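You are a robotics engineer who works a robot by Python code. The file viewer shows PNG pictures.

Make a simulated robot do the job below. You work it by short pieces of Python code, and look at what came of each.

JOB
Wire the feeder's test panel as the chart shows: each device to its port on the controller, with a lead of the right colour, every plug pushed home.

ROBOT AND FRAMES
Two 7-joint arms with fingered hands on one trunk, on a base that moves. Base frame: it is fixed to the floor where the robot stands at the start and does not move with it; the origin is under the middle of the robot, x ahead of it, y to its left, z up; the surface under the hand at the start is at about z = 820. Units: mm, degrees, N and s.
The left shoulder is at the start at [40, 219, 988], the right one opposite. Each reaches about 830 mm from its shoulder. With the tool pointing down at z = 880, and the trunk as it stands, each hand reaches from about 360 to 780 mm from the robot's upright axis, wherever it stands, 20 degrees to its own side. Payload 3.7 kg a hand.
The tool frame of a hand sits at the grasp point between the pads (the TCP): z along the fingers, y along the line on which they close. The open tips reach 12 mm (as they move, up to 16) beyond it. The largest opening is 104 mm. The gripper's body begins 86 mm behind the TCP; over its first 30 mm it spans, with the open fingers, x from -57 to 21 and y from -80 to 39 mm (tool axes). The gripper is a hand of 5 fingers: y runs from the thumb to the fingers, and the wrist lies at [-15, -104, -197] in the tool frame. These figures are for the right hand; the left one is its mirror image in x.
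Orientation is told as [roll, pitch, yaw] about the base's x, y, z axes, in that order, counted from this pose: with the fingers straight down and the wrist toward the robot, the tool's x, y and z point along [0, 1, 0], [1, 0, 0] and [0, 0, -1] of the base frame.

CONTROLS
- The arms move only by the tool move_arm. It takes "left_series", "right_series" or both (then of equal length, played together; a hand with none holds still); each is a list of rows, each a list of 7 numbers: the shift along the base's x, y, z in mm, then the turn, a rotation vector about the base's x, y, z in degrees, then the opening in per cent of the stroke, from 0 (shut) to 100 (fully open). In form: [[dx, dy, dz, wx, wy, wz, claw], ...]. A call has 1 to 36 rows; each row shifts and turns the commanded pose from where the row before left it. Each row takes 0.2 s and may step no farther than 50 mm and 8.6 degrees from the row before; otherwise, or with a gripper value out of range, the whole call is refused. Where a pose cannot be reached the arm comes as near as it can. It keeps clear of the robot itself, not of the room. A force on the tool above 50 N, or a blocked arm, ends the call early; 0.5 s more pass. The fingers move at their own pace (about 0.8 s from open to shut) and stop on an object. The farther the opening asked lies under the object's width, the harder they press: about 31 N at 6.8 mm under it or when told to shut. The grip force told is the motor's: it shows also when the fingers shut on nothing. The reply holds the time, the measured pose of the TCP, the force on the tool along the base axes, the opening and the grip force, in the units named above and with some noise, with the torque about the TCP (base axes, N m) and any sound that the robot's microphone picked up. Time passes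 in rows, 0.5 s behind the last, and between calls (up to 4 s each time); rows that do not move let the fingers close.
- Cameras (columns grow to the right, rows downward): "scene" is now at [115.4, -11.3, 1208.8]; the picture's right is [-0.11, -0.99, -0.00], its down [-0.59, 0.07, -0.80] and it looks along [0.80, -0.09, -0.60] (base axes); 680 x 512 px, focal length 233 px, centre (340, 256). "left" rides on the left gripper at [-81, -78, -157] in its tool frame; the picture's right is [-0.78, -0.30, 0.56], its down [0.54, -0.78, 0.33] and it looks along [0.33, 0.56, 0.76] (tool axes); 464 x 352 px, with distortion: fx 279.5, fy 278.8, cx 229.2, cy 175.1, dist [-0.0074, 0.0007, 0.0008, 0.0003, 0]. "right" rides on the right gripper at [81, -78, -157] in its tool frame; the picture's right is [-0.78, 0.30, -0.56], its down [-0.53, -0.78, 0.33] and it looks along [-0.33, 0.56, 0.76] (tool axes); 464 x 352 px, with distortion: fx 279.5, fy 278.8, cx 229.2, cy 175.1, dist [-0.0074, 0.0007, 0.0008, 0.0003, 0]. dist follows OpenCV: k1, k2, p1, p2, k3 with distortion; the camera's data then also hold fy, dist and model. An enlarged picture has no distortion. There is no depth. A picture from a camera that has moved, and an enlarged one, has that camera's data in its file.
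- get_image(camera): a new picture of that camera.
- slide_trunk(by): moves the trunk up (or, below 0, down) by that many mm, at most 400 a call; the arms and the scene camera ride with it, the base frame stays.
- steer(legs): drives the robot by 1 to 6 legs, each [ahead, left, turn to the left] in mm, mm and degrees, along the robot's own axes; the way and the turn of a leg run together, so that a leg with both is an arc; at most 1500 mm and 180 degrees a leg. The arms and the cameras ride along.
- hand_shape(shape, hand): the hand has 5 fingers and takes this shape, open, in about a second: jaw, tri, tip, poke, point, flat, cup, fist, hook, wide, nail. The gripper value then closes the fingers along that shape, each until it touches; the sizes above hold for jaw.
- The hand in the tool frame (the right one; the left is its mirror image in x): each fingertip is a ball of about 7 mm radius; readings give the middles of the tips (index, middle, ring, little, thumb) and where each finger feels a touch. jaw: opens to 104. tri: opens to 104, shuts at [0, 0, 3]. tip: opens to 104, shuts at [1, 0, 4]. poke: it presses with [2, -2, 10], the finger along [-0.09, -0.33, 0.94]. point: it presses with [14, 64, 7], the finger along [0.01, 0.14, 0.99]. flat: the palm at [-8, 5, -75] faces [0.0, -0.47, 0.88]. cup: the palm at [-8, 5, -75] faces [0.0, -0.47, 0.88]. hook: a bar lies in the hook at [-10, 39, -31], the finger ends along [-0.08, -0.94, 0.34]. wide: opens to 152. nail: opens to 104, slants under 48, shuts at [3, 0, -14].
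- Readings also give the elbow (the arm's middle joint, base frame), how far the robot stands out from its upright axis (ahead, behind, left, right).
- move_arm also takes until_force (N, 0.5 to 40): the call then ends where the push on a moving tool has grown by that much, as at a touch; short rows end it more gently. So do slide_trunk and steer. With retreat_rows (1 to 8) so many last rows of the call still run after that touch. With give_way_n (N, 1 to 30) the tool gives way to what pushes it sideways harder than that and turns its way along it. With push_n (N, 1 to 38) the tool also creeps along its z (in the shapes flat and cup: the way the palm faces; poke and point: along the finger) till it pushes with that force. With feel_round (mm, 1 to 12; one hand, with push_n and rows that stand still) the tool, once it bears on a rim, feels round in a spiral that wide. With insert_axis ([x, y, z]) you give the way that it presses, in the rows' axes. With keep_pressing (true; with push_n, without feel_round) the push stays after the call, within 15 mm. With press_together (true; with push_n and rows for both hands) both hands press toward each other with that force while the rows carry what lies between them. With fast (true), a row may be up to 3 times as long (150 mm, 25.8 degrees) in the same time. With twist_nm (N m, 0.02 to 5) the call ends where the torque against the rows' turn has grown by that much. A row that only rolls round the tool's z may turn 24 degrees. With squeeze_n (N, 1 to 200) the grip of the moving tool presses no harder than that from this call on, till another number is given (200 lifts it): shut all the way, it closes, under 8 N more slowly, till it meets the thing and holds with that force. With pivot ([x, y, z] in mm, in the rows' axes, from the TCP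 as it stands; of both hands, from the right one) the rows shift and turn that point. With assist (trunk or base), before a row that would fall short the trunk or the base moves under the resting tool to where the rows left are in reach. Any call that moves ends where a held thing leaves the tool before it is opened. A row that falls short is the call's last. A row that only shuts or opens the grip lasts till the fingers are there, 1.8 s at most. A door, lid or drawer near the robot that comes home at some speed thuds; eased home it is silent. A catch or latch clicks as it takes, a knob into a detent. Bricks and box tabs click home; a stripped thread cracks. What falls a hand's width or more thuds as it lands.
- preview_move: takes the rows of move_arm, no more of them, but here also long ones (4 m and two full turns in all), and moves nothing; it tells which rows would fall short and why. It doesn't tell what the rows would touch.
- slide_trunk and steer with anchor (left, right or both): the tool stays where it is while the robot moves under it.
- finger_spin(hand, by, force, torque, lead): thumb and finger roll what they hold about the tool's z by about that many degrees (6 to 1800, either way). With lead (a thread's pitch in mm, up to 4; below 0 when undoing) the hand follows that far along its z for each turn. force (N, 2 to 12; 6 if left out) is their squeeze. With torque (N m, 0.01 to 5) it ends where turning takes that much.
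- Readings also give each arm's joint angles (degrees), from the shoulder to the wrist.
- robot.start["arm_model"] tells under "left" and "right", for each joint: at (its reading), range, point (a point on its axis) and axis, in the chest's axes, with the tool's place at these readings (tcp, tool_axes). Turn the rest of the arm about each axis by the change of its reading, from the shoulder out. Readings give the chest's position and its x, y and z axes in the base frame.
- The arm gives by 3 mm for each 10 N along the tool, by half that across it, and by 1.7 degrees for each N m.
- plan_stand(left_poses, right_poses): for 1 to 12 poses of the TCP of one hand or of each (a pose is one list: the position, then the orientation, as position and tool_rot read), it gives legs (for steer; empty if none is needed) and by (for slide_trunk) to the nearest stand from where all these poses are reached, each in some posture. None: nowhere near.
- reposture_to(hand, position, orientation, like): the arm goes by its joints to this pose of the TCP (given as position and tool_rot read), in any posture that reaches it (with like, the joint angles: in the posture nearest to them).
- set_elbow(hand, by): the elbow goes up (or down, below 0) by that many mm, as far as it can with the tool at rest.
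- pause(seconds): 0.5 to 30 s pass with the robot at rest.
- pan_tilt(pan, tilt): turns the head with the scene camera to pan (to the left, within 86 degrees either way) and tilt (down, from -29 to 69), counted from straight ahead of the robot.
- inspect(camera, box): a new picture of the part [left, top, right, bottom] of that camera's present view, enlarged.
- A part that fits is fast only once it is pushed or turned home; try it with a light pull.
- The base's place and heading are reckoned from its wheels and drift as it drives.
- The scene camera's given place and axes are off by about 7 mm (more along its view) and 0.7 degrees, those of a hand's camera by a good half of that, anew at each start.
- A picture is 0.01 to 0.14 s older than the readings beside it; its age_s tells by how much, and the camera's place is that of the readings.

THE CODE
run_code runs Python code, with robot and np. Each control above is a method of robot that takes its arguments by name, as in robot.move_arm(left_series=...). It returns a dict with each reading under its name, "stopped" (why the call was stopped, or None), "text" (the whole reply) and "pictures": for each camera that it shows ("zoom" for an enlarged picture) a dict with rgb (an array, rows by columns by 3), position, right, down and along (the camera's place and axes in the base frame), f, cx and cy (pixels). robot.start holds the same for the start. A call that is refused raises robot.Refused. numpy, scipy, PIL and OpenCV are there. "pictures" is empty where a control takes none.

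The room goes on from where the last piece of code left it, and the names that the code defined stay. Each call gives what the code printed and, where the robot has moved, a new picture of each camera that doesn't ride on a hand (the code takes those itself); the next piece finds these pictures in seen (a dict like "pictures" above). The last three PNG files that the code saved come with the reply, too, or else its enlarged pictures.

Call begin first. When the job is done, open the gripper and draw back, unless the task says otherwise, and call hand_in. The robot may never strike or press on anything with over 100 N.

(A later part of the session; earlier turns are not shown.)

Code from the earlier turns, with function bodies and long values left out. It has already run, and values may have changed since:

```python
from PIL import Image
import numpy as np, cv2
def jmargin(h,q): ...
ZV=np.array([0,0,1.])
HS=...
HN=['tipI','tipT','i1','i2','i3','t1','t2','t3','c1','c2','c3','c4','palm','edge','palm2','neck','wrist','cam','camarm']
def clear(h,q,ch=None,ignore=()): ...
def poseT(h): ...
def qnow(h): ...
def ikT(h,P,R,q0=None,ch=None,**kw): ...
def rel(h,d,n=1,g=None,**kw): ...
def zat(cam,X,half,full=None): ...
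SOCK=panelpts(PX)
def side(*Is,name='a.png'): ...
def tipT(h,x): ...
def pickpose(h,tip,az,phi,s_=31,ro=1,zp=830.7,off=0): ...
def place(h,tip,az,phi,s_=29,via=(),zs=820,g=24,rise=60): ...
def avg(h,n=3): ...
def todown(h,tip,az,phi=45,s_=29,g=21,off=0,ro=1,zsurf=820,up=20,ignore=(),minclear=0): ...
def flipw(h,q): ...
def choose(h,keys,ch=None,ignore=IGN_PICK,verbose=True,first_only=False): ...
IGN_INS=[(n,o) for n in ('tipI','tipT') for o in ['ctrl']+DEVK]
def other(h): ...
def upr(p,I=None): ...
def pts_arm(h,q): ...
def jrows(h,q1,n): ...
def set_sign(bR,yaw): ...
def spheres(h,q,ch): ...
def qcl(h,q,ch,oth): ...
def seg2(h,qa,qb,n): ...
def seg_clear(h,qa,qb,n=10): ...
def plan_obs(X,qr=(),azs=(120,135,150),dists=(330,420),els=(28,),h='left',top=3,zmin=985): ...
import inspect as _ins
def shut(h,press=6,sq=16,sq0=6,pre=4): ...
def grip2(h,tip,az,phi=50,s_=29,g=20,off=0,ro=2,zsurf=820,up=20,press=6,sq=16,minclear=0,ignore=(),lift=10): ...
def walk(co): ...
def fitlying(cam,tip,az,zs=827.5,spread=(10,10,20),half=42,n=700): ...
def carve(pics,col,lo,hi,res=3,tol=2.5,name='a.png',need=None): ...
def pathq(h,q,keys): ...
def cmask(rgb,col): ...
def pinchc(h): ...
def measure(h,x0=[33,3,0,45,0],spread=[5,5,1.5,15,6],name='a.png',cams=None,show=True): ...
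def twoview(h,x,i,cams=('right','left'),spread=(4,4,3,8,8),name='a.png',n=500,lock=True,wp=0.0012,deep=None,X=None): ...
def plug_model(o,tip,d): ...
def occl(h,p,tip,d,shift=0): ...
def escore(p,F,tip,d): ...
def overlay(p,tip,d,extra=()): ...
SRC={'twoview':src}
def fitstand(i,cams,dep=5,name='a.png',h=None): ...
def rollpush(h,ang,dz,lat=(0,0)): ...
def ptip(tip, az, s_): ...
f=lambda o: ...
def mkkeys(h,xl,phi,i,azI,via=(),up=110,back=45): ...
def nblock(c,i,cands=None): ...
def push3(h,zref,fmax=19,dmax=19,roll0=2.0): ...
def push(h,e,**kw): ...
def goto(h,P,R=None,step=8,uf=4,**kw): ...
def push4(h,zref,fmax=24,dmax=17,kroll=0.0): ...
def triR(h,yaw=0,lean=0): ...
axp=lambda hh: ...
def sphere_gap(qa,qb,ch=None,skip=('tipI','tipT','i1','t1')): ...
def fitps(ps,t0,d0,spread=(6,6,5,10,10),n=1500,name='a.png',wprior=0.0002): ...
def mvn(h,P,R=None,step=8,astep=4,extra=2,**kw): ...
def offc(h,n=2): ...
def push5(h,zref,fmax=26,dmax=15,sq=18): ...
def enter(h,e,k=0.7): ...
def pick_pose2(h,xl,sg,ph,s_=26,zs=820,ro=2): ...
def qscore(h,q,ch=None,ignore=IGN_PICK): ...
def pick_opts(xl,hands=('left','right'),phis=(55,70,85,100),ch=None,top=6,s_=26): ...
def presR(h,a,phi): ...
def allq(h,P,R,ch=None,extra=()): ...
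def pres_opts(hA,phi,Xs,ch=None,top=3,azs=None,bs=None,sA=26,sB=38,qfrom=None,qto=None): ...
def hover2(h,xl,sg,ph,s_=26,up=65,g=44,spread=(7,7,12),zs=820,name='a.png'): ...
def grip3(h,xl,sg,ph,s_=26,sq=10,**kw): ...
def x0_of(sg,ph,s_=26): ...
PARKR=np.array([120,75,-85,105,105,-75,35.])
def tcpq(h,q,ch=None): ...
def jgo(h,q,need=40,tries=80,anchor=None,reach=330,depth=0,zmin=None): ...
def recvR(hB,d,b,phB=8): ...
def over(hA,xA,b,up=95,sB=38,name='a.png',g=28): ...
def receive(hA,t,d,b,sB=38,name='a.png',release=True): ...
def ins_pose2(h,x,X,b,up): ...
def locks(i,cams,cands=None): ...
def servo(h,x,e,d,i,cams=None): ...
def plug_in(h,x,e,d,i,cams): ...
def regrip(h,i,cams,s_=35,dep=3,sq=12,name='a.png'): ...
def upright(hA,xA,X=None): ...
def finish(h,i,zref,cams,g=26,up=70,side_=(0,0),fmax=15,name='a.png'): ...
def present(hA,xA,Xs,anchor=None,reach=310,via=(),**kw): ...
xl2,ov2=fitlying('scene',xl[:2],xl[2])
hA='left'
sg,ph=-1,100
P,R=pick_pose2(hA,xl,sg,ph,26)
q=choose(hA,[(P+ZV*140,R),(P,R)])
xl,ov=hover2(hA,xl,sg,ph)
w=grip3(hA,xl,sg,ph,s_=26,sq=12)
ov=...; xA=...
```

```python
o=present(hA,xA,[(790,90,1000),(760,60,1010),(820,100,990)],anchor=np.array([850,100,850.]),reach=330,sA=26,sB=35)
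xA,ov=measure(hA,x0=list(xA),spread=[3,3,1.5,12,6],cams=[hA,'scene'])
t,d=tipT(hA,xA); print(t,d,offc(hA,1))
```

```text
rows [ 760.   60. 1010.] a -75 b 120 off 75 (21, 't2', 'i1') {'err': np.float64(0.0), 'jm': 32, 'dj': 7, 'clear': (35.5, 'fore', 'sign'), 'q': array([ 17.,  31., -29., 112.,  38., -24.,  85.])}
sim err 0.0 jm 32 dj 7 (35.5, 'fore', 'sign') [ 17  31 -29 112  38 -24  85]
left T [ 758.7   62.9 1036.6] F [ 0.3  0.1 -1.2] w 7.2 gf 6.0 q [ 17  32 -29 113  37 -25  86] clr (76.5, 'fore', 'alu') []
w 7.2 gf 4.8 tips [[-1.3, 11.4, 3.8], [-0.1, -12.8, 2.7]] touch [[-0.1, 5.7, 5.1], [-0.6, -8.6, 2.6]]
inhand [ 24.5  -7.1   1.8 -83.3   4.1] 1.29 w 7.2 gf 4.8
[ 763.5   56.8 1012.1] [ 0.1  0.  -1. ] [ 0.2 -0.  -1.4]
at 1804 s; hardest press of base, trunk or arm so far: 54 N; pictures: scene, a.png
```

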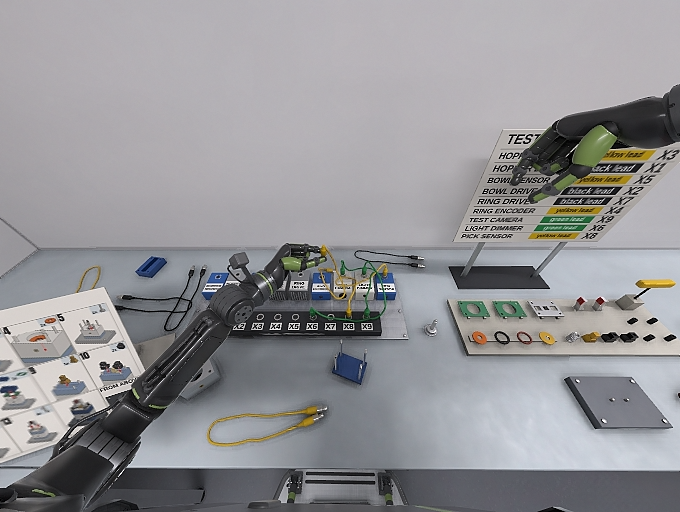

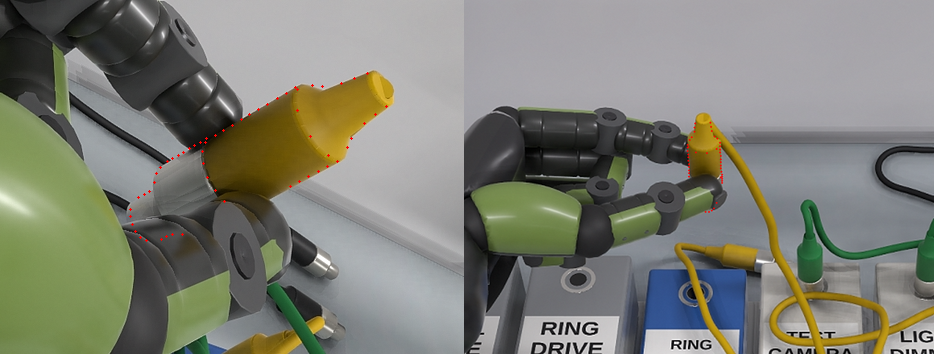

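```python
b=o[3][1]
tA,dA=over(hA,xA,b,sB=35,up=105); print(tA,dA)
p=zat('scene',tA+[0,0,-60],150); Image.fromarray(p['rgb']).save('b.png')
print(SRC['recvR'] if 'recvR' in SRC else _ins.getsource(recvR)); print(poseT('right')[1], poseT('left')[1])
```

```text
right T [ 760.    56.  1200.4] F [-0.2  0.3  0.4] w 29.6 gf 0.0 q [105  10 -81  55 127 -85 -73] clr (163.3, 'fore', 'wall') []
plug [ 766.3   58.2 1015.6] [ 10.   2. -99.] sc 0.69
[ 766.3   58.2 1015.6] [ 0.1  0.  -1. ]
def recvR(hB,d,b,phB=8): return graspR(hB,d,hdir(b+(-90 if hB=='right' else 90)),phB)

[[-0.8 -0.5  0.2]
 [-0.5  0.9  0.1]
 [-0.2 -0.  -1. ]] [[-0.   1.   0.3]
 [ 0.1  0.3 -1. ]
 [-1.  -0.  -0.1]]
at 1810 s; hardest press of base, trunk or arm so far: 54 N; pictures: scene, a.png, b.png
```

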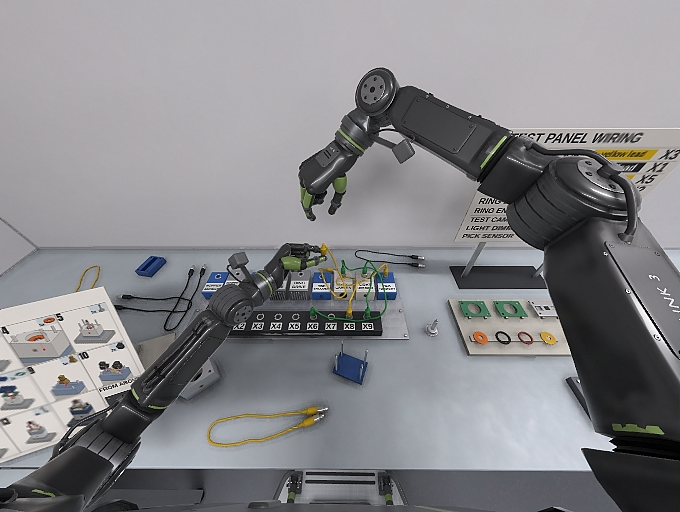

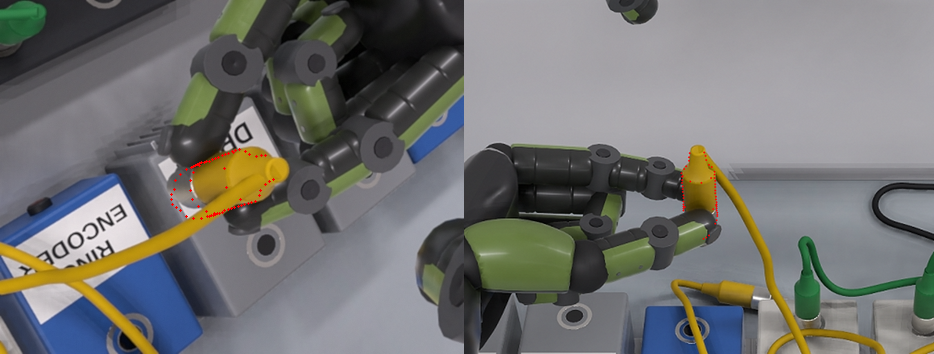

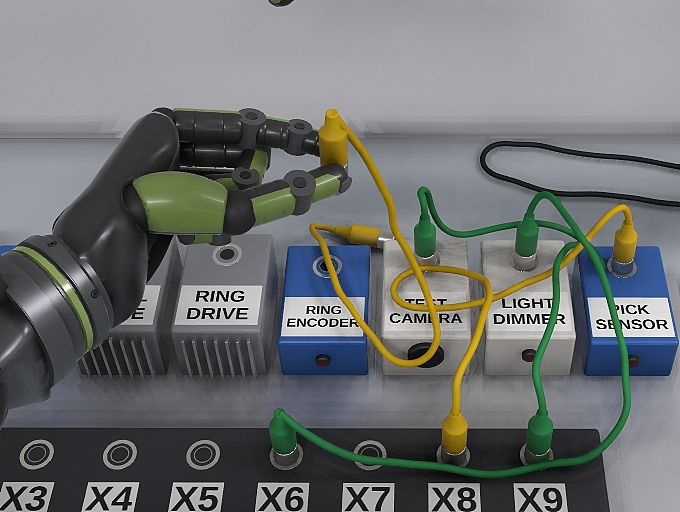

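```python
for b_ in (50,60,70,80,120,140,150):
    R=recvR('right',dA,b_); P=tA-dA*35-R@[0.5,0,3.4]; q,e_=ikT('right',P,R,qnow('right')); print(b_,round(e_,1),np.round(q).astype(int),round(jmargin('right',q)),sphere_gap(qnow('left'),q))
xo,ov=fitlying('scene',(890,20),-100,spread=(25,25,25),half=60); side(ov,name='a.png')
```

```text
50 0.0 [ 113   17 -116   99   70  -40   44] 31 (25, 'i2', 'i1')
60 0.1 [ 111   19 -114   97   79  -36   25] 33 (24, 'i2', 'i1')
70 0.1 [ 107   21 -110   94   90  -36    4] 37 (23, 'c1', 'tipI')
80 0.1 [ 103   22 -104   90   99  -40  -17] 43 (22, 'c1', 'tipI')
120 0.0 [ 92  15 -88  68 120 -69 -76] 38 (26, 'c1', 'tipI')
140 0.0 [ 92   7 -86  53 123 -86 -98] 29 (27, 't2', 'i1')
150 0.1 [  92    2  -86   45  123  -94 -109] 21 (29, 't2', 'i1')
lying [ 887.9   21.1 -103.2] 0.6
at 1810 s; hardest press of base, trunk or arm so far: 54 N; pictures: a.png
```

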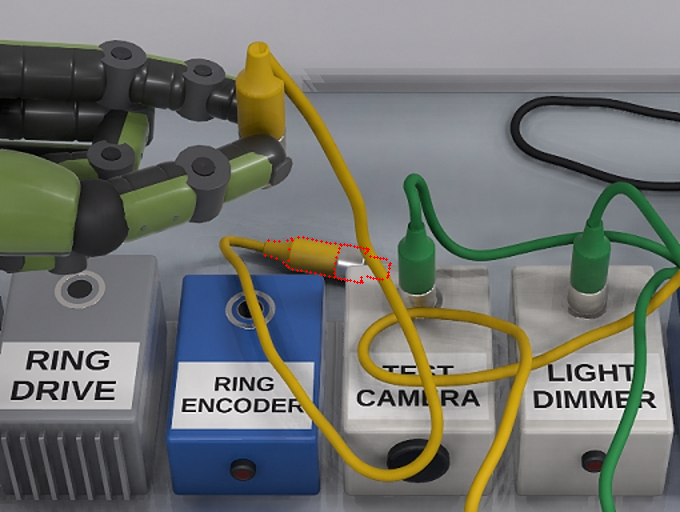

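```python
b=62
R=recvR('right',dA,b); P=tA-dA*35-R@[0.5,0,3.4]
mvn('right',P+ZV*105,R,astep=7)
x=receive(hA,tA,dA,b,sB=34); h='right'; print(offc(h,1))
```

```text
plug [ 764.8   59.1 1017.2] [ 14.   6. -99.] sc 0.59
  corr [-2.5 -0.3 -0.3]
  try 0 w 9.4 off [-1.7  0.   2.3] w 9.4 gf 4.1 tips [[0.7, 11.8, 5.0], [0.0, -13.2, 3.2]] touch [[-0.2, 8.9, 6.9], [-1.2, -6.3, 3.7]]
  held [-1.1  0.   0.4] w 7.2 gf 10.1 tips [[1.9, 11.3, 4.6], [-0.2, -12.6, 3.5]] touch [[2.1, 7.5, 5.2], [-0.3, -8.6, 3.1]]
  alone w 7.2 gf 9.8 tips [[1.1, 10.3, 3.9], [-0.2, -12.6, 3.5]] touch [[0.8, 5.5, 3.7], [-0.7, -8.1, 3.2]]
inhand [41.6  2.9  0.7 11.5 -0.4] 1.33 w 7.2 gf 9.8
[-0.7 -0.  -0.1]
at 1827 s; hardest press of base, trunk or arm so far: 54 N; pictures: scene, a.png
```

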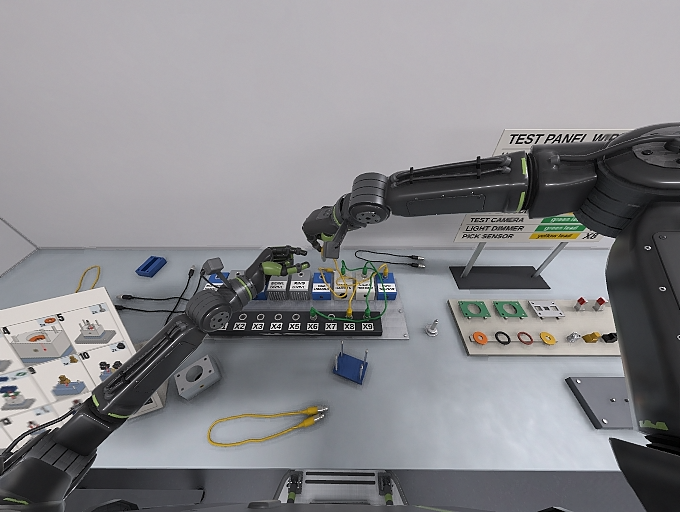

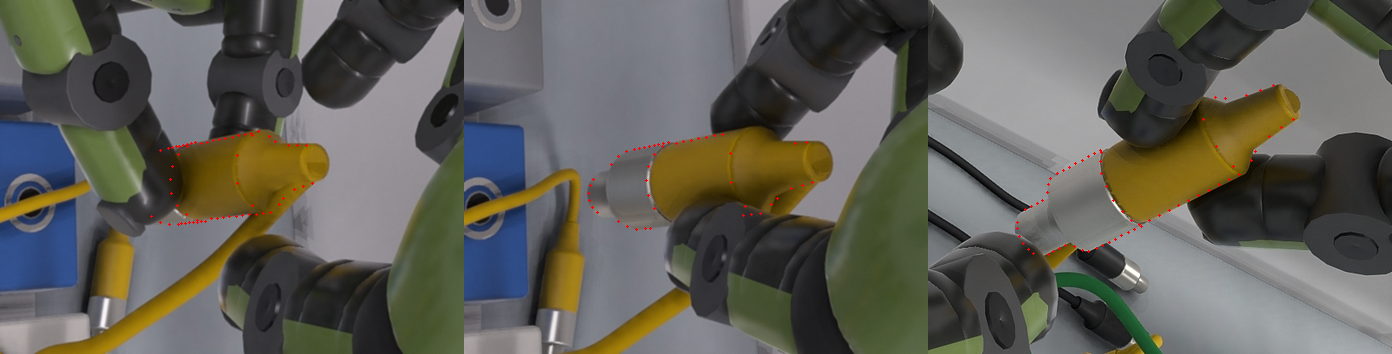

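```python
i=3; cams=('right','left','scene')
Pi,Ri=ins_pose2(h,x,SOCK[i],70,14); qi,e_=ikT(h,Pi,Ri,qnow(h)); print(Pi,np.round(qi).astype(int),e_,jmargin(h,qi),clear(h,qi,ignore=IGN_INS))
Pl,Rl=poseT('left'); rel('left',-Rl[:,2]*50,n=3)
ob=plan_obs(SOCK[i],[qi,qnow(h)],azs=(110,122,135,150),dists=(380,450),els=(27,),h='left',top=3)
```

```text
[690.1 192.4 911.4] [  96   -6 -120   84   62  -32   40] 0.0012832206638495752 17.241565912895133 (63.8, 't1', 'ctrl')
175 (150, 450, 27, 60, 8) [513.4 344.4 975.7] [ 102  127 -122  131  130  -39  -93] ((79.8, 'tipT', 'sign'), 139) 999
175 (150, 450, 27, 60, 8) [513.4 344.4 975.7] [ 102  127 -122  131  130  -39  -93] ((79.8, 'tipT', 'sign'), 139) 999
174 (135, 450, 27, 120, 25) [ 541.1  333.5 1056.1] [ 123  128 -119  130  130  -65 -145] ((103.6, 't1', 'sign'), 130) 999
at 1828 s; hardest press of base, trunk or arm so far: 54 N; pictures: scene
```

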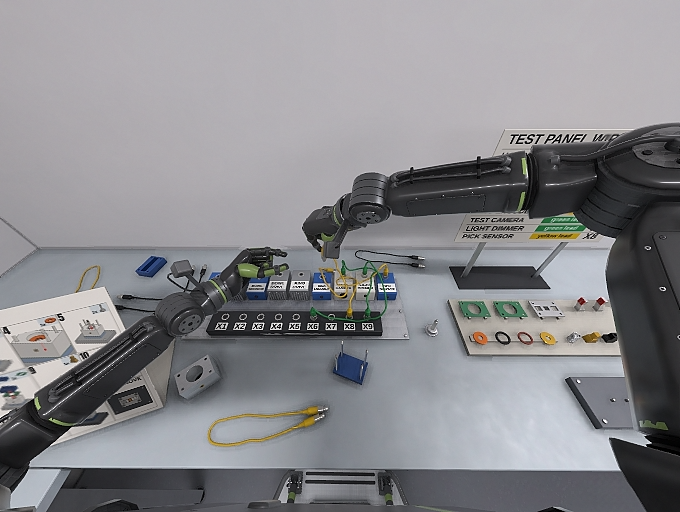

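```python
ob=plan_obs(SOCK[i],[qi,qnow(h)],azs=(110,122,135),dists=(380,450),els=(27,),h='left',top=3)
jgo('left',ob[0][8])
SHIFT={}; locks(i,('left','scene'))
mvn(h,Pi+ZV*70,Ri,step=20,astep=6,extra=0); mvn(h,Pi,Ri,step=12); locks(i,('right',))
x,e,d,o=twoview(h,x,i,cams=cams); print(offc(h,1))
```

```text
174 (135, 450, 27, 120, 25) [ 541.1  333.5 1056.1] [ 123  128 -119  130  130  -65 -145] ((103.6, 't1', 'sign'), 130) 999
174 (135, 450, 27, 120, 25) [ 541.1  333.5 1056.1] [ 123  128 -119  130  130  -65 -145] ((103.6, 't1', 'sign'), 130) 999
170 (135, 450, 27, 90, 25) [ 569.2  366.4 1049.3] [ 124  123 -123  120  138  -61 -126] ((60.8, 't1', 'sign'), 156) 999
via [ 69 111 -93 134 111 -37 -55] [ 51. 999.]
left T [ 540.8  333.1 1056.2] F [0.  0.5 0.6] w 24.3 gf 0.1 q [ 120  128 -118  130  131  -64 -146] clr (103.5, 't1', 'sign') []
  lock left 0.7 [-1.4  0.3 -2.2]
  lock scene 0.71 [-0.1  0.  -0.1]
  lock right 0.62 [-0.4 -1.5 -0.6]
[('right', 0.64, [-0.4, -1.5, -0.6]), ('left', 0.64, [-1.0, -1.0, -0.1]), ('scene', 0.59, [-0.1, 0.1, 0.0])] 
  tip-sock [-2.1 -1.7 17.7] tilt [ 0.4 -0.6] sc 0.54 x [38.1  1.1  0.9 10.6 -1. ]
[-0.8 -0.   1.7]
at 1839 s; hardest press of base, trunk or arm so far: 54 N; pictures: scene, a.png
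```

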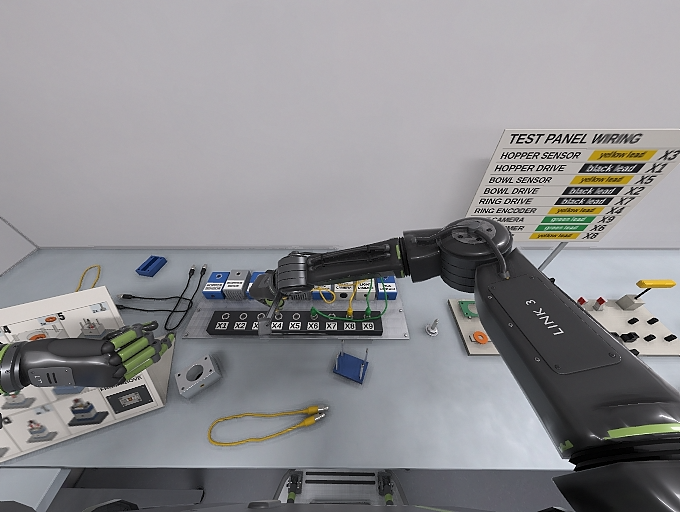

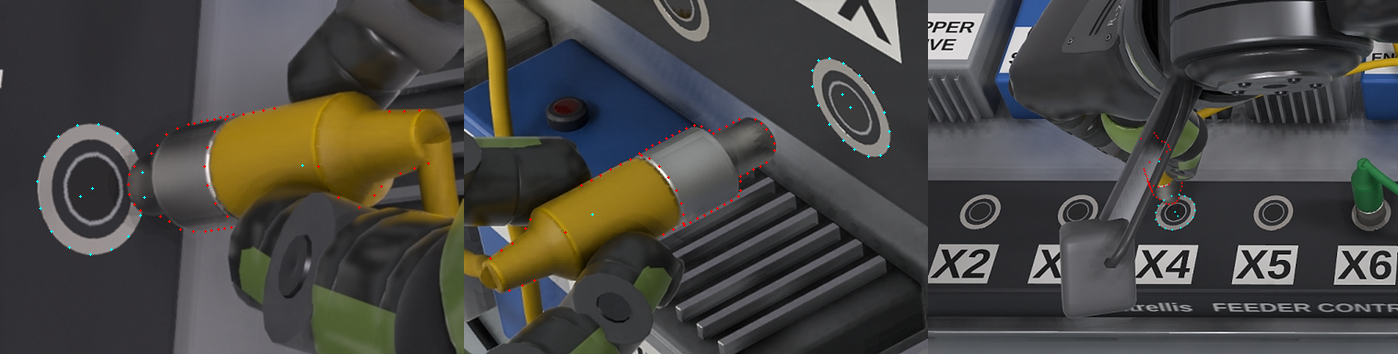

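```python
snap,x,zref=plug_in(h,x,e,d,i,cams)
if snap: print(finish(h,i,zref,cams,up=90))
```

```text
[('right', 0.42, [-0.5, 1.6, 0.0]), ('left', 0.52, [-1.0, -1.0, 0.0]), ('scene', 0.36, [-0.1, -0.0, -0.1])] 
  tip-sock [-0.   0.4  4.2] tilt [-0.1 -0.3] sc 0.53 x [36.6  1.5 -2.6 11.2 -0.9]
  enter depth 2.0 [] w 7.2 [ 0.2  0.  -0.3]
  push 1.5 F [-0.3  1.4  3.2] [] w 6.2 12.9 x 1.1 -1.2 tx [1.0, -1.3] 
  push 1.9 F [0.6 0.6 4.4] [] w 6.2 12.5 x 1.1 -1.2 tx [1.0, -1.0] 
  push 4.5 F [-0.6 -0.2  4.9] [] w 6.2 13.2 x 1.1 -1.2 tx [0.8, -1.0] 
  push 5.0 F [0.4 0.6 6.9] [] w 6.2 13.3 x 1.1 -1.2 tx [1.6, -0.9] 
  push 6.1 F [2.9 0.8 7.2] [] w 6.3 13.1 x 6.4 -0.7 tx [5.6, 1.4] 
  push 8.4 F [-0.6 -1.8  4.1] [] w 7.4 13.1 x 1.4 1.5 tx [0.6, 0.8] 
  push 10.7 F [ 0.4 -2.6  5.8] ['heard: snap'] w 8.0 13.2 x 0.7 4.3 tx [2.0, 3.1] 
  seat 11.5 [ 0.8 -2.5 16.6] []
  sounds [] [] []
standing [-0.3 -0.1 10.2  2.2 -2.5] 0.65
[-0.3 -0.1 10.2  2.2 -2.5]
at 1862 s; hardest press of base, trunk or arm so far: 54 N; pictures: scene, b.png, a.png
```

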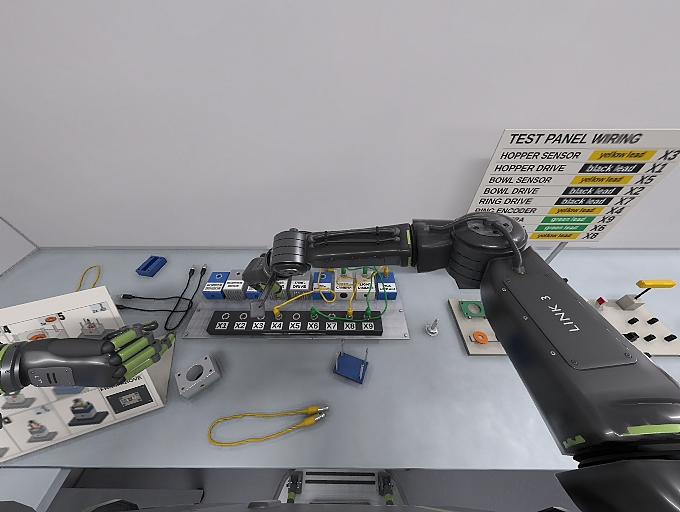

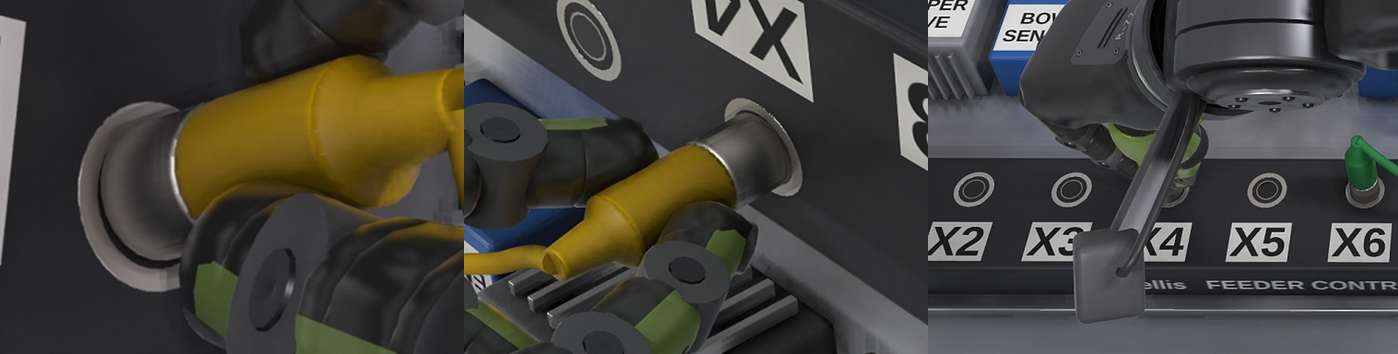

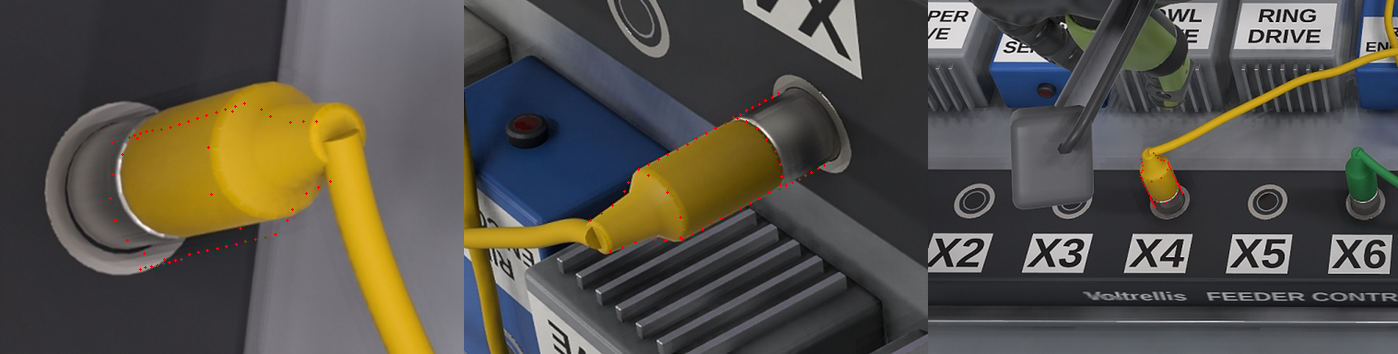

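```python
rel('right',[0,0,60],n=3); jgo('right',PARKR)
p=zat('scene',np.array([820,80,860.]),150); Image.fromarray(p['rgb']).save('b.png')
xl,ov=fitlying('scene',(888,21),-103,spread=(25,25,25),half=60); side(ov,name='a.png')
po=pick_opts(xl,hands=('left','right'),top=10)
```

```text
right T [ 684.8 -274.3 1259.7] F [-0.3 -0.1  0.5] w 23.9 gf 0.0 q [118  74 -82 105 105 -76  36] clr (120.9, 'i2', 'chart') []
lying [ 887.4   20.8 -102.7] 0.65
93 ('left', 1, 85) [ 63   7 -71  46  48 -49  31] 30 (5.4, 't2', 'dev5')
92 ('left', 1, 70) [ 62  11 -69  43  69 -41  19] 34 (3.9, 't2', 'dev5')
83 ('left', 1, 55) [ 59  10 -59  33  91 -40  -2] 31 (1.0, 't2', 'dev5')
83 ('left', 1, 100) [ 64   2 -74  44  33 -56  35] 25 (1.1, 't2', 'dev6')
65 ('right', -1, 85) [ 64  -9 -70  31  28 -57  65] 14 (-3.9, 'palm2', 'plug15')
57 ('right', -1, 55) [ 53   7 -63  53  32 -37  74] 30 (-13.7, 'palm2', 'plug16')
57 ('right', -1, 70) [ 58   1 -66  47  29 -50  71] 24 (-17.4, 'palm2', 'plug15')
at 1866 s; hardest press of base, trunk or arm so far: 54 N; pictures: scene, b.png, a.png
```

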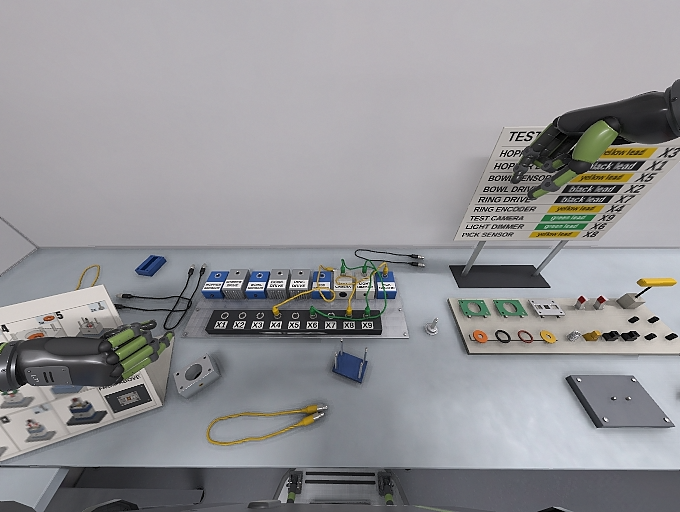

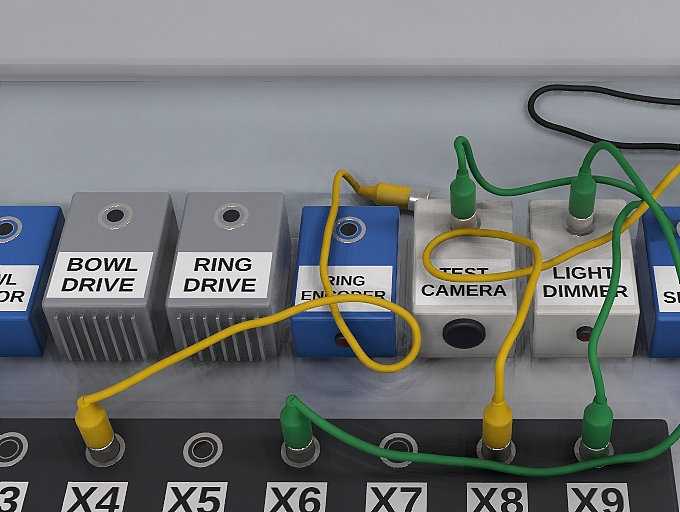

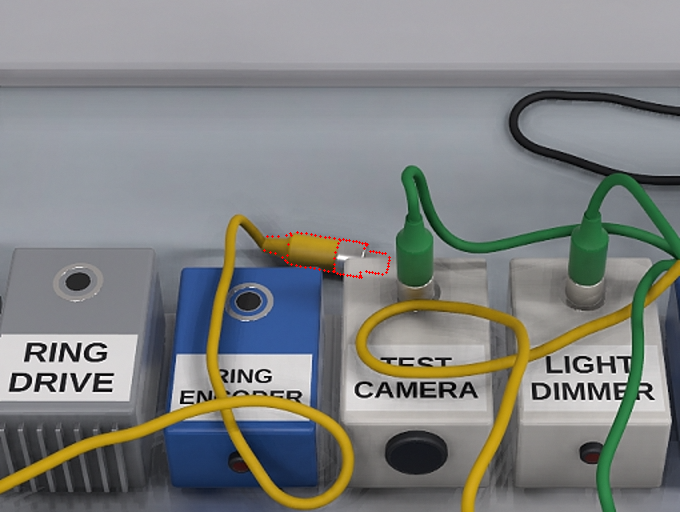

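```python
print(x0_of(1,85,26), x0_of(-1,100,26))
for ph_ in (85,70,55):
    print(ph_); PO=pres_opts('left',x0_of(1,ph_,26)[3],[(790,90,1010),(720,60,1020),(860,100,1000),(640,100,1050)],top=3,sA=26,sB=35,azs=list(range(-150,61,15)))
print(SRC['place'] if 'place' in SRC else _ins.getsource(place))
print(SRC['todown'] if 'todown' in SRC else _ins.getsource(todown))
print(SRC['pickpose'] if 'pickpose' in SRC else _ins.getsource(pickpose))
```

```text
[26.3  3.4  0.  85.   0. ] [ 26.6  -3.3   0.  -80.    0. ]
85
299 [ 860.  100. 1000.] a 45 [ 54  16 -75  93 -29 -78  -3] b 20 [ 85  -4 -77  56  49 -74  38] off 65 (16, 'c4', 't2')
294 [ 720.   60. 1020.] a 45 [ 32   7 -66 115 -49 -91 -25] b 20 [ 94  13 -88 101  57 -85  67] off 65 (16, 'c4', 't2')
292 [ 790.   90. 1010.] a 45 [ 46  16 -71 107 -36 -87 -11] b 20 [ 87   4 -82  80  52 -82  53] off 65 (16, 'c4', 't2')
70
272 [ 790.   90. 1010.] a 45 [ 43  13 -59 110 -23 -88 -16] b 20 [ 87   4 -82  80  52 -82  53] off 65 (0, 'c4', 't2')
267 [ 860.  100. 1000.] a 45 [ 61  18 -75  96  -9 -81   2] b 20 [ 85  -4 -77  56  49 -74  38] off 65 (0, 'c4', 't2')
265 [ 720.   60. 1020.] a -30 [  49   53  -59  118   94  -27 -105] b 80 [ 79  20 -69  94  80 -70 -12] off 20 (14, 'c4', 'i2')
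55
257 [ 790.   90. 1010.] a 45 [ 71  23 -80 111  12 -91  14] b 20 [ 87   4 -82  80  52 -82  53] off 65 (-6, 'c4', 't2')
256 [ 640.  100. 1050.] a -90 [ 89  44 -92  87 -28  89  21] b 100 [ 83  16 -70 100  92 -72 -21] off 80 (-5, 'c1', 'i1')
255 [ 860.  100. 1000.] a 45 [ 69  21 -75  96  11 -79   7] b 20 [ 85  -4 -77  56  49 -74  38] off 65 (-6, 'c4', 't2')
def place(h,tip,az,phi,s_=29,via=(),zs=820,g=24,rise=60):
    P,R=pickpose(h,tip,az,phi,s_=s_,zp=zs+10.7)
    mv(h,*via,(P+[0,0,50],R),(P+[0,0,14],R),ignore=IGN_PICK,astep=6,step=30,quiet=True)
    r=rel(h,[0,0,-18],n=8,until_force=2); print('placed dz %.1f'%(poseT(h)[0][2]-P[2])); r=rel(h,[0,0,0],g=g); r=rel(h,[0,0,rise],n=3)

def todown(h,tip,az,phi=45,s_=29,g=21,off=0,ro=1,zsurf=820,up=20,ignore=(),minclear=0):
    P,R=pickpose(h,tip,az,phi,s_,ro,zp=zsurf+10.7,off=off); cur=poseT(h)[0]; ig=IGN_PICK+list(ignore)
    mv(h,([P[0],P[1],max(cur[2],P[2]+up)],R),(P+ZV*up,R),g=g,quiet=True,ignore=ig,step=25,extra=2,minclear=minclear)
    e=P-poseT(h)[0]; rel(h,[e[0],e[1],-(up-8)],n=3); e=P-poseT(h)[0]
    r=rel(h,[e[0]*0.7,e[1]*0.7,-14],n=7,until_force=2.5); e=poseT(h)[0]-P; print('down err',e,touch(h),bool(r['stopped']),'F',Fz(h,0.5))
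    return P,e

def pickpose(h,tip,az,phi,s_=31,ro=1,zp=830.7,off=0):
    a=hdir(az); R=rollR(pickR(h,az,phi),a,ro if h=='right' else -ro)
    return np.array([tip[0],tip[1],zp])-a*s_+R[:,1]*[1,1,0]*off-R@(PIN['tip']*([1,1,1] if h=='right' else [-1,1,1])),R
at 1866 s; hardest press of base, trunk or arm so far: 54 N; pictures: none, as the robot has not moved
```

```python
hA='left'; sg,ph=1,85
P,R=pick_pose2(hA,xl,sg,ph,26); q=choose(hA,[(P+ZV*150,R),(P,R)]); jgo(hA,q)
xl,ov=hover2(hA,xl,sg,ph,up=75)
p=zat('left',np.array([xl[0],xl[1]+25,830.]),90); side(ov,p['rgb'],name='a.png')
print([ (n) for n in HN]); print(HS if not isinstance(HS,dict) else HS)
```

```text
choose 101 [ 78  14 -74  61  58 -64  36] -> [ 66   8 -78  46  53 -46  33] jm,j6,cl,dj (31, 46, 88, 7)
choose 101 [ 85  15 -89  61  68 -57  40] -> [ 71   9 -93  46  63 -41  38] jm,j6,cl,dj (32, 41, 88, 7)
via [ 97  58 -77 110 102 -60 -55] [ 61.6 -10.6]
left T [893.6  46.3 983. ] F [ 0.1 -0.9  0. ] w 24.3 gf 0.2 q [ 78  15 -75  62  58 -63  38] clr (63.7, 'i2', 'wall') []
lying [ 889.5   24.3 -101.1] 0.85
['tipI', 'tipT', 'i1', 'i2', 'i3', 't1', 't2', 't3', 'c1', 'c2', 'c3', 'c4', 'palm', 'edge', 'palm2', 'neck', 'wrist', 'cam', 'camarm']
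[[   0.    20.     3.     7. ]
 [   0.   -20.     3.     7. ]
 [   3.    30.   -20.     9. ]
 [   6.    38.   -45.    10. ]
 [   8.    25.   -75.    13. ]
 [   0.   -27.   -20.    10. ]
 [   0.   -38.   -50.    14. ]
 [   0.   -38.   -85.    18. ]
 [ -11.    24.   -37.     9. ]
 [ -28.    20.   -42.     9. ]
 [ -44.    16.   -46.     8.5]
 [ -37.    -8.   -60.     8. ]
 [ -17.     0.   -85.    28. ]
 [ -42.     5.   -85.    16. ]
 [ -17.   -30.  -115.    38. ]
 [ -15.   -60.  -140.    36. ]
 [ -15.  -104.  -197.    50. ]
 [  86.   -86.  -168.    28. ]
 [  45.   -92.  -178.    15. ]]
at 1874 s; hardest press of base, trunk or arm so far: 54 N; pictures: scene, a.png
```

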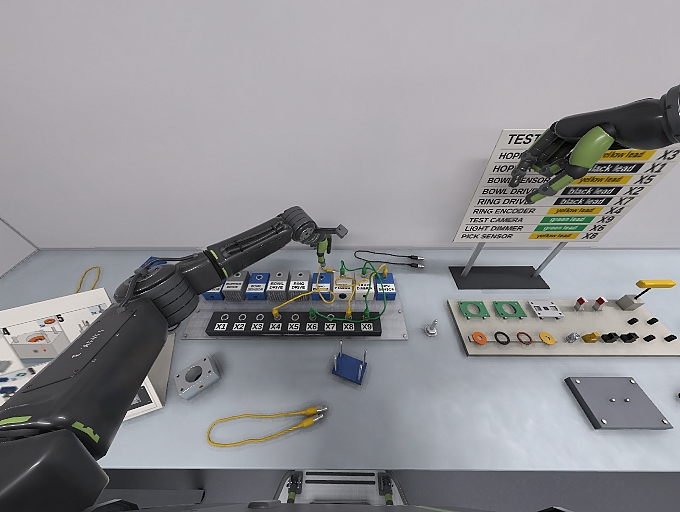

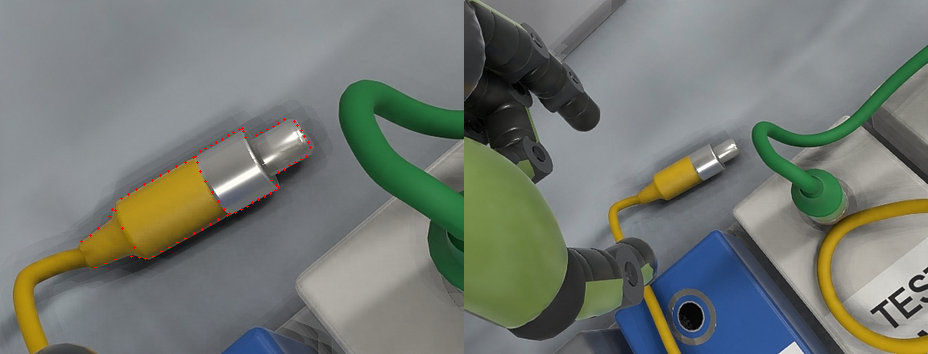

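```python
w=grip3(hA,xl,sg,ph,s_=27,sq=12)
if w>4:
    rel(hA,[5,10,90],n=6); print(avg(hA,1),offc(hA,1))
    xA,ov=measure(hA,x0=x0_of(sg,ph,27),cams=[hA,'scene'])
```

```text
down err [ 1.  -1.  -0.4] [[-3.1, 17.9, 11.5], None, None, None, None] True F [-0.6 -0.4  1.9]
  shut w 10.3 8.9 F [1.8 0.5 7.4] z 832.6 [[-2.9, 10.4, 7.7], None, None, None, [0.1, -6.8, 2.5]]
  lifted w 8.7 gf 12.2 tips [[-2.5, 12.1, 4.0], [-1.1, -12.2, 2.7]] touch [[-1.9, 8.2, 4.5], [-1.7, -5.9, 3.3]]
w 8.7 gf 11.7 tips [[-2.5, 12.1, 4.0], [-1.1, -12.2, 2.7]] touch [[-2.1, 8.1, 3.7], [-1.3, -6.4, 2.7]] [-0.2  0.   0.7]
inhand [31.8  3.7  1.6 92.6 -6.5] 0.84 w 8.7 gf 12.2
at 1887 s; hardest press of base, trunk or arm so far: 54 N; pictures: scene, a.png
```

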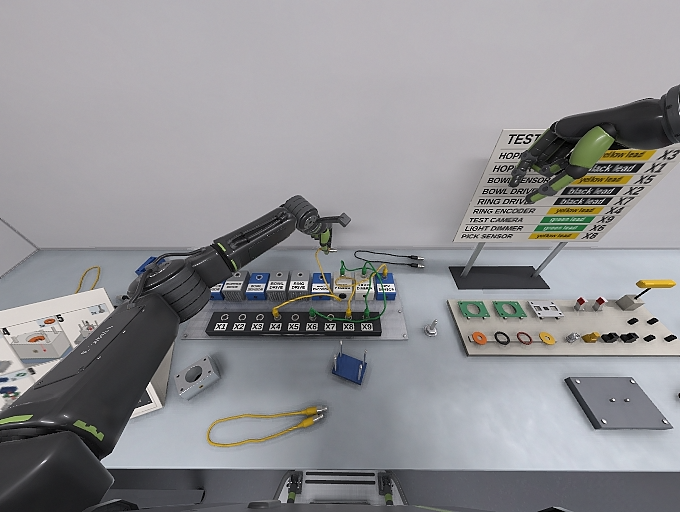

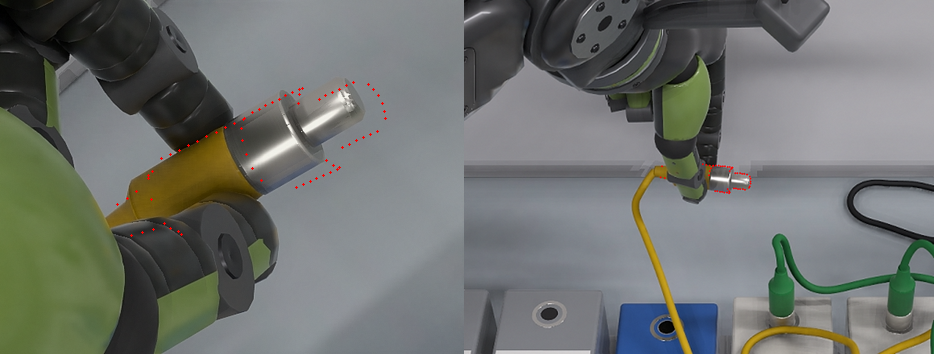

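```python
xA=np.array([27,3.4,0,90,-3.])
o=present(hA,xA,[(860,100,1010),(800,90,1020)],anchor=np.array([693,192,905.]),reach=330,sA=27,sB=36,azs=list(range(-30,76,15)),bs=[0,10,20,30,40,60,80])
xA,ov=measure(hA,x0=list(xA),spread=[4,3,1.5,12,6],cams=[hA,'scene'])
t,d=tipT(hA,xA); print(t,d,offc(hA,1))
```

```text
rows [ 860.  100. 1010.] a 45 b 20 off 65 (21, 'c4', 't2') {'err': np.float64(0.0), 'jm': 25, 'dj': 4, 'clear': (31.8, 'cam', 'plug7'), 'q': array([  85.,   13., -117.,   92.,   -6.,  -90.,   28.])}
sim err 0.0 jm 25 dj 4 (31.8, 'cam', 'plug7') [  85   13 -117   92   -6  -90   28]
left T [ 859.3   99.1 1035.7] F [ 0.6 -0.   0.1] w 8.7 gf 12.4 q [  87   13 -118   93   -5  -90   29] clr (34.1, 'cam', 'plug7') []
w 8.7 gf 12.3 tips [[-2.5, 12.1, 4.0], [-1.1, -12.2, 2.7]] touch [[-2.0, 7.7, 4.4], [-1.3, -5.9, 3.5]]
inhand [26.6  3.6  1.8 81.4  5.1] 1.2 w 8.7 gf 12.3
[ 867.6  101.6 1009.6] [ 0.2  0.  -1. ] [ 1.8  0.  -0.1]
at 1892 s; hardest press of base, trunk or arm so far: 54 N; pictures: scene, a.png
```

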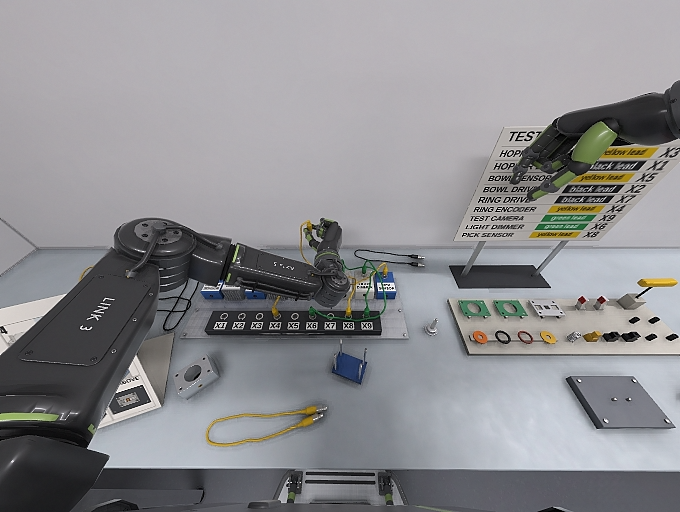

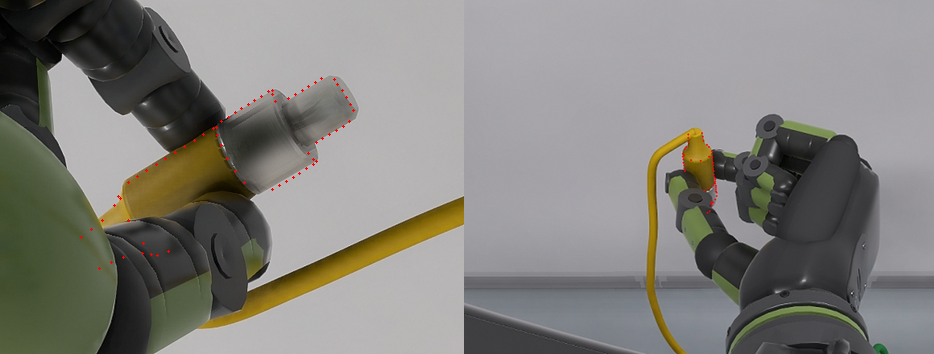

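```python
b=20
tA,dA=over(hA,xA,b,sB=35,up=105); print(tA,dA)
for b_ in (10,20,30,40):
    R=recvR('right',dA,b_); P=tA-dA*35-R@[0.5,0,3.4]; q,e_=ikT('right',P,R,qnow('right')); print(b_,round(e_,1),np.round(q).astype(int),round(jmargin('right',q)),sphere_gap(qnow('left'),q))
```

```text
right T [ 861.5  100.8 1197.9] F [1.1 1.  0.2] w 31.8 gf 0.1 q [108  -1 -87  62  66 -72  45] clr (109.7, 'i2', 'wall') []
plug [ 866.9  104.4 1008.4] [  7.   8. -99.] sc 0.67
[ 866.9  104.4 1008.4] [ 0.1  0.1 -1. ]
10 0.0 [ 94  -2 -94  62  57 -68  61] 21 (20, 'c3', 'c4')
20 0.0 [ 93   1 -94  65  59 -62  52] 24 (15, 'c4', 't2')
30 0.0 [ 92   4 -93  66  62 -57  40] 27 (11, 'c4', 't2')
40 0.0 [ 92   6 -91  66  67 -52  27] 29 (5, 'c3', 't2')
at 1898 s; hardest press of base, trunk or arm so far: 54 N; pictures: scene, a.png
```

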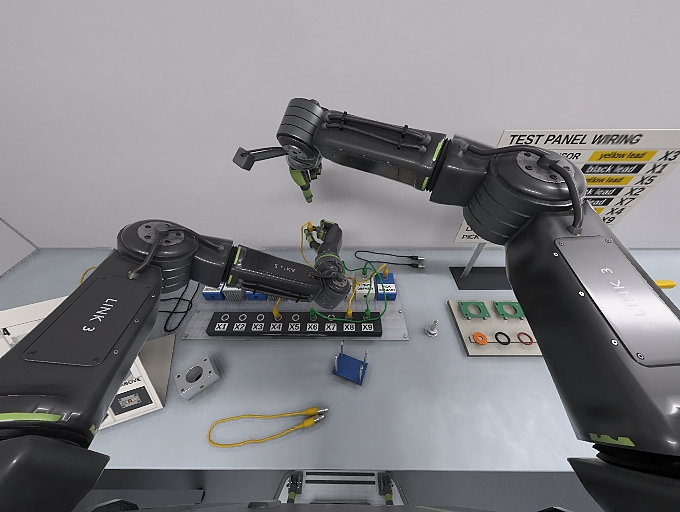

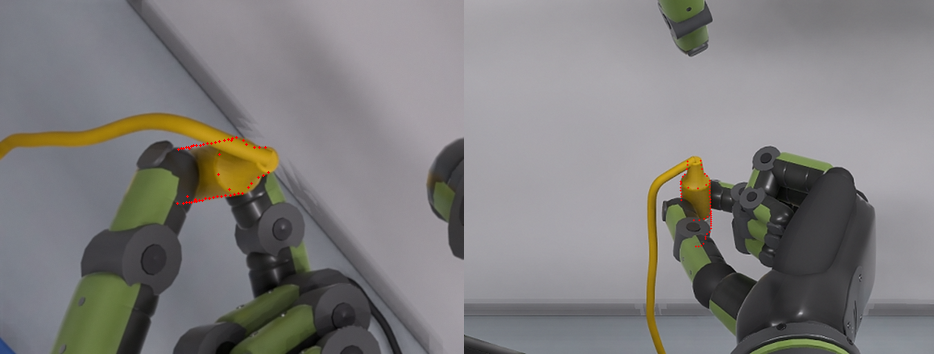

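```python
b=17
x=receive(hA,tA,dA,b,sB=35); h='right'; print(offc(h,1))
```

```text
plug [ 868.6  103.1 1007.1] [ 11.   2. -99.] sc 0.53
  corr [0.3 0.5 0.1]
  try 0 w 3.0 off [ 4.4 -0.   0.7] w 3.0 gf 3.6 tips [[0.2, 10.2, 5.1], [-1.2, -15.3, 3.2]] touch [[2.6, 5.1, 5.3], [1.4, -10.3, 4.1]]
  try 1 w 5.4 off [-0.7 -0.   1.8] w 5.4 gf 4.0 tips [[1.4, 9.8, 5.0], [-3.1, -16.1, 3.5]] touch [[-0.8, 5.2, 5.1], [-1.2, -12.0, 5.8]]
  held [-3.2 -0.   0.5] w 3.8 gf 10.0 tips [[2.0, 8.8, 5.1], [-2.2, -13.7, 4.6]] touch [[0.6, 6.1, 4.4], [-1.7, -10.0, 5.4]]
  alone w 4.1 gf 4.3 tips [[1.8, 10.4, 4.8], [-2.9, -14.7, 3.4]] touch [[0.5, 6.2, 4.7], [-2.3, -9.3, 4.2]]
inhand [40.9  0.9 -0.9  2.6 -1.5] 1.05 w 4.1 gf 4.3
[-2.3  0.   1.2]
at 1920 s; hardest press of base, trunk or arm so far: 54 N; pictures: scene, a.png
```

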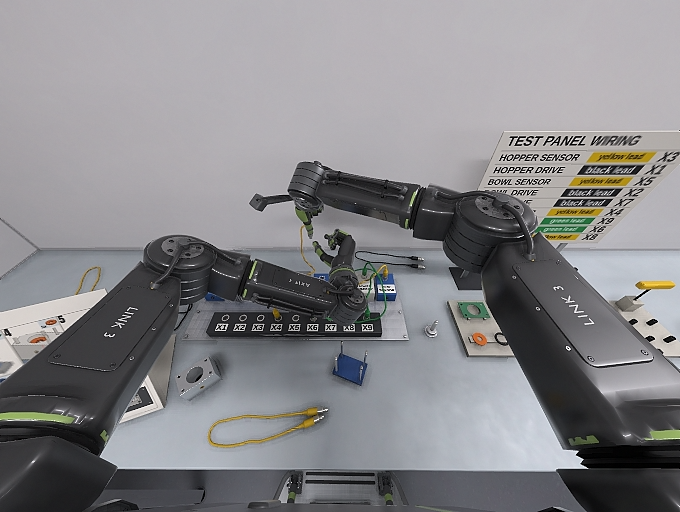

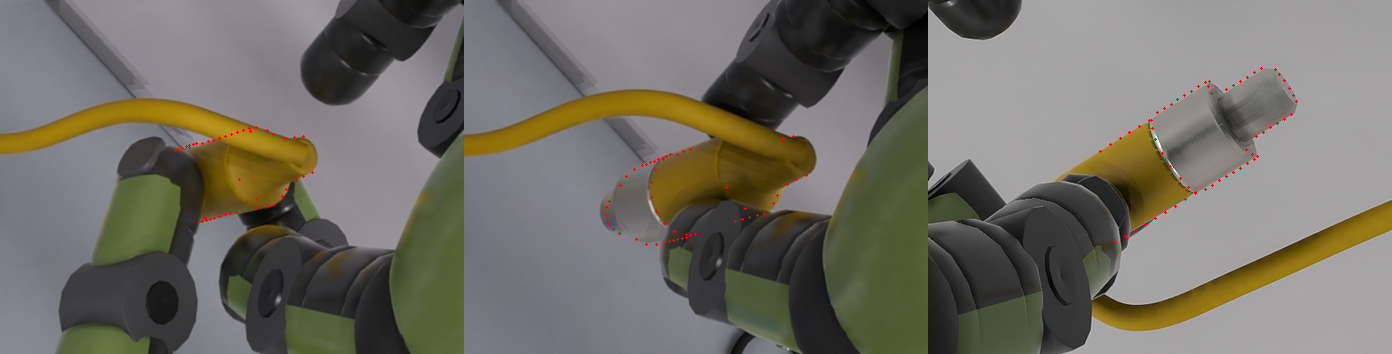

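```python
def retake(hA,back=45,dn=8):
    Pl,Rl=poseT(hA); rel(hA,Rl[:,2]*back+ZV*dn,n=5); rel(hA,[0,0,0],n=2)
    for k in range(3):
        r=rel(hA,[0,0,0],g=0,n=5,squeeze_n=4); oc=offc(hA); print('  retake',k,oc,avg(hA,1),'| B',avg(other(hA),1))
        if oc is not None and abs(oc[2])<2.6: break
        if oc is None: return False
        rel(hA,[0,0,0],g=24); rel(hA,Rl[:,2]*np.clip(oc[2]*0.45,-3,3),n=2); rel(hA,[0,0,0],n=1)
    else: return False
    rel(hA,[0,0,0],g=0,n=3,squeeze_n=12); oc=offc(hA,1); print('  A holds',oc,avg(hA,1)); return oc is not None and abs(oc[2])<3.5
ok=retake('left'); print(ok)
side(zat('right',tA-dA*30,40)['rgb'],zat('left',tA-dA*30,40)['rgb'],zat('scene',tA-dA*30,50)['rgb'],name='a.png')
```

```text
retake 0 [ 4.6 -0.  -2.5] w 8.2 gf 3.8 tips [[-1.3, 9.2, 4.1], [-0.7, -14.3, 3.3]] touch [[-0.4, 3.2, 5.0], [1.8, -10.4, 0.9]] | B w 2.8 gf 5.0 tips [[0.6, 10.0, 4.4], [-1.7, -14.5, 4.4]] touch [[-0.7, 5.9, 5.3], [-0.6, -10.9, 4.9]]
  A holds [4.  0.  0.5] w 8.1 gf 6.3 tips [[-1.9, 8.7, 4.1], [-0.4, -14.2, 3.0]] touch [[-0.1, 3.5, 4.8], [1.0, -9.5, 2.0]]
True
at 1928 s; hardest press of base, trunk or arm so far: 54 N; pictures: scene, a.png
```

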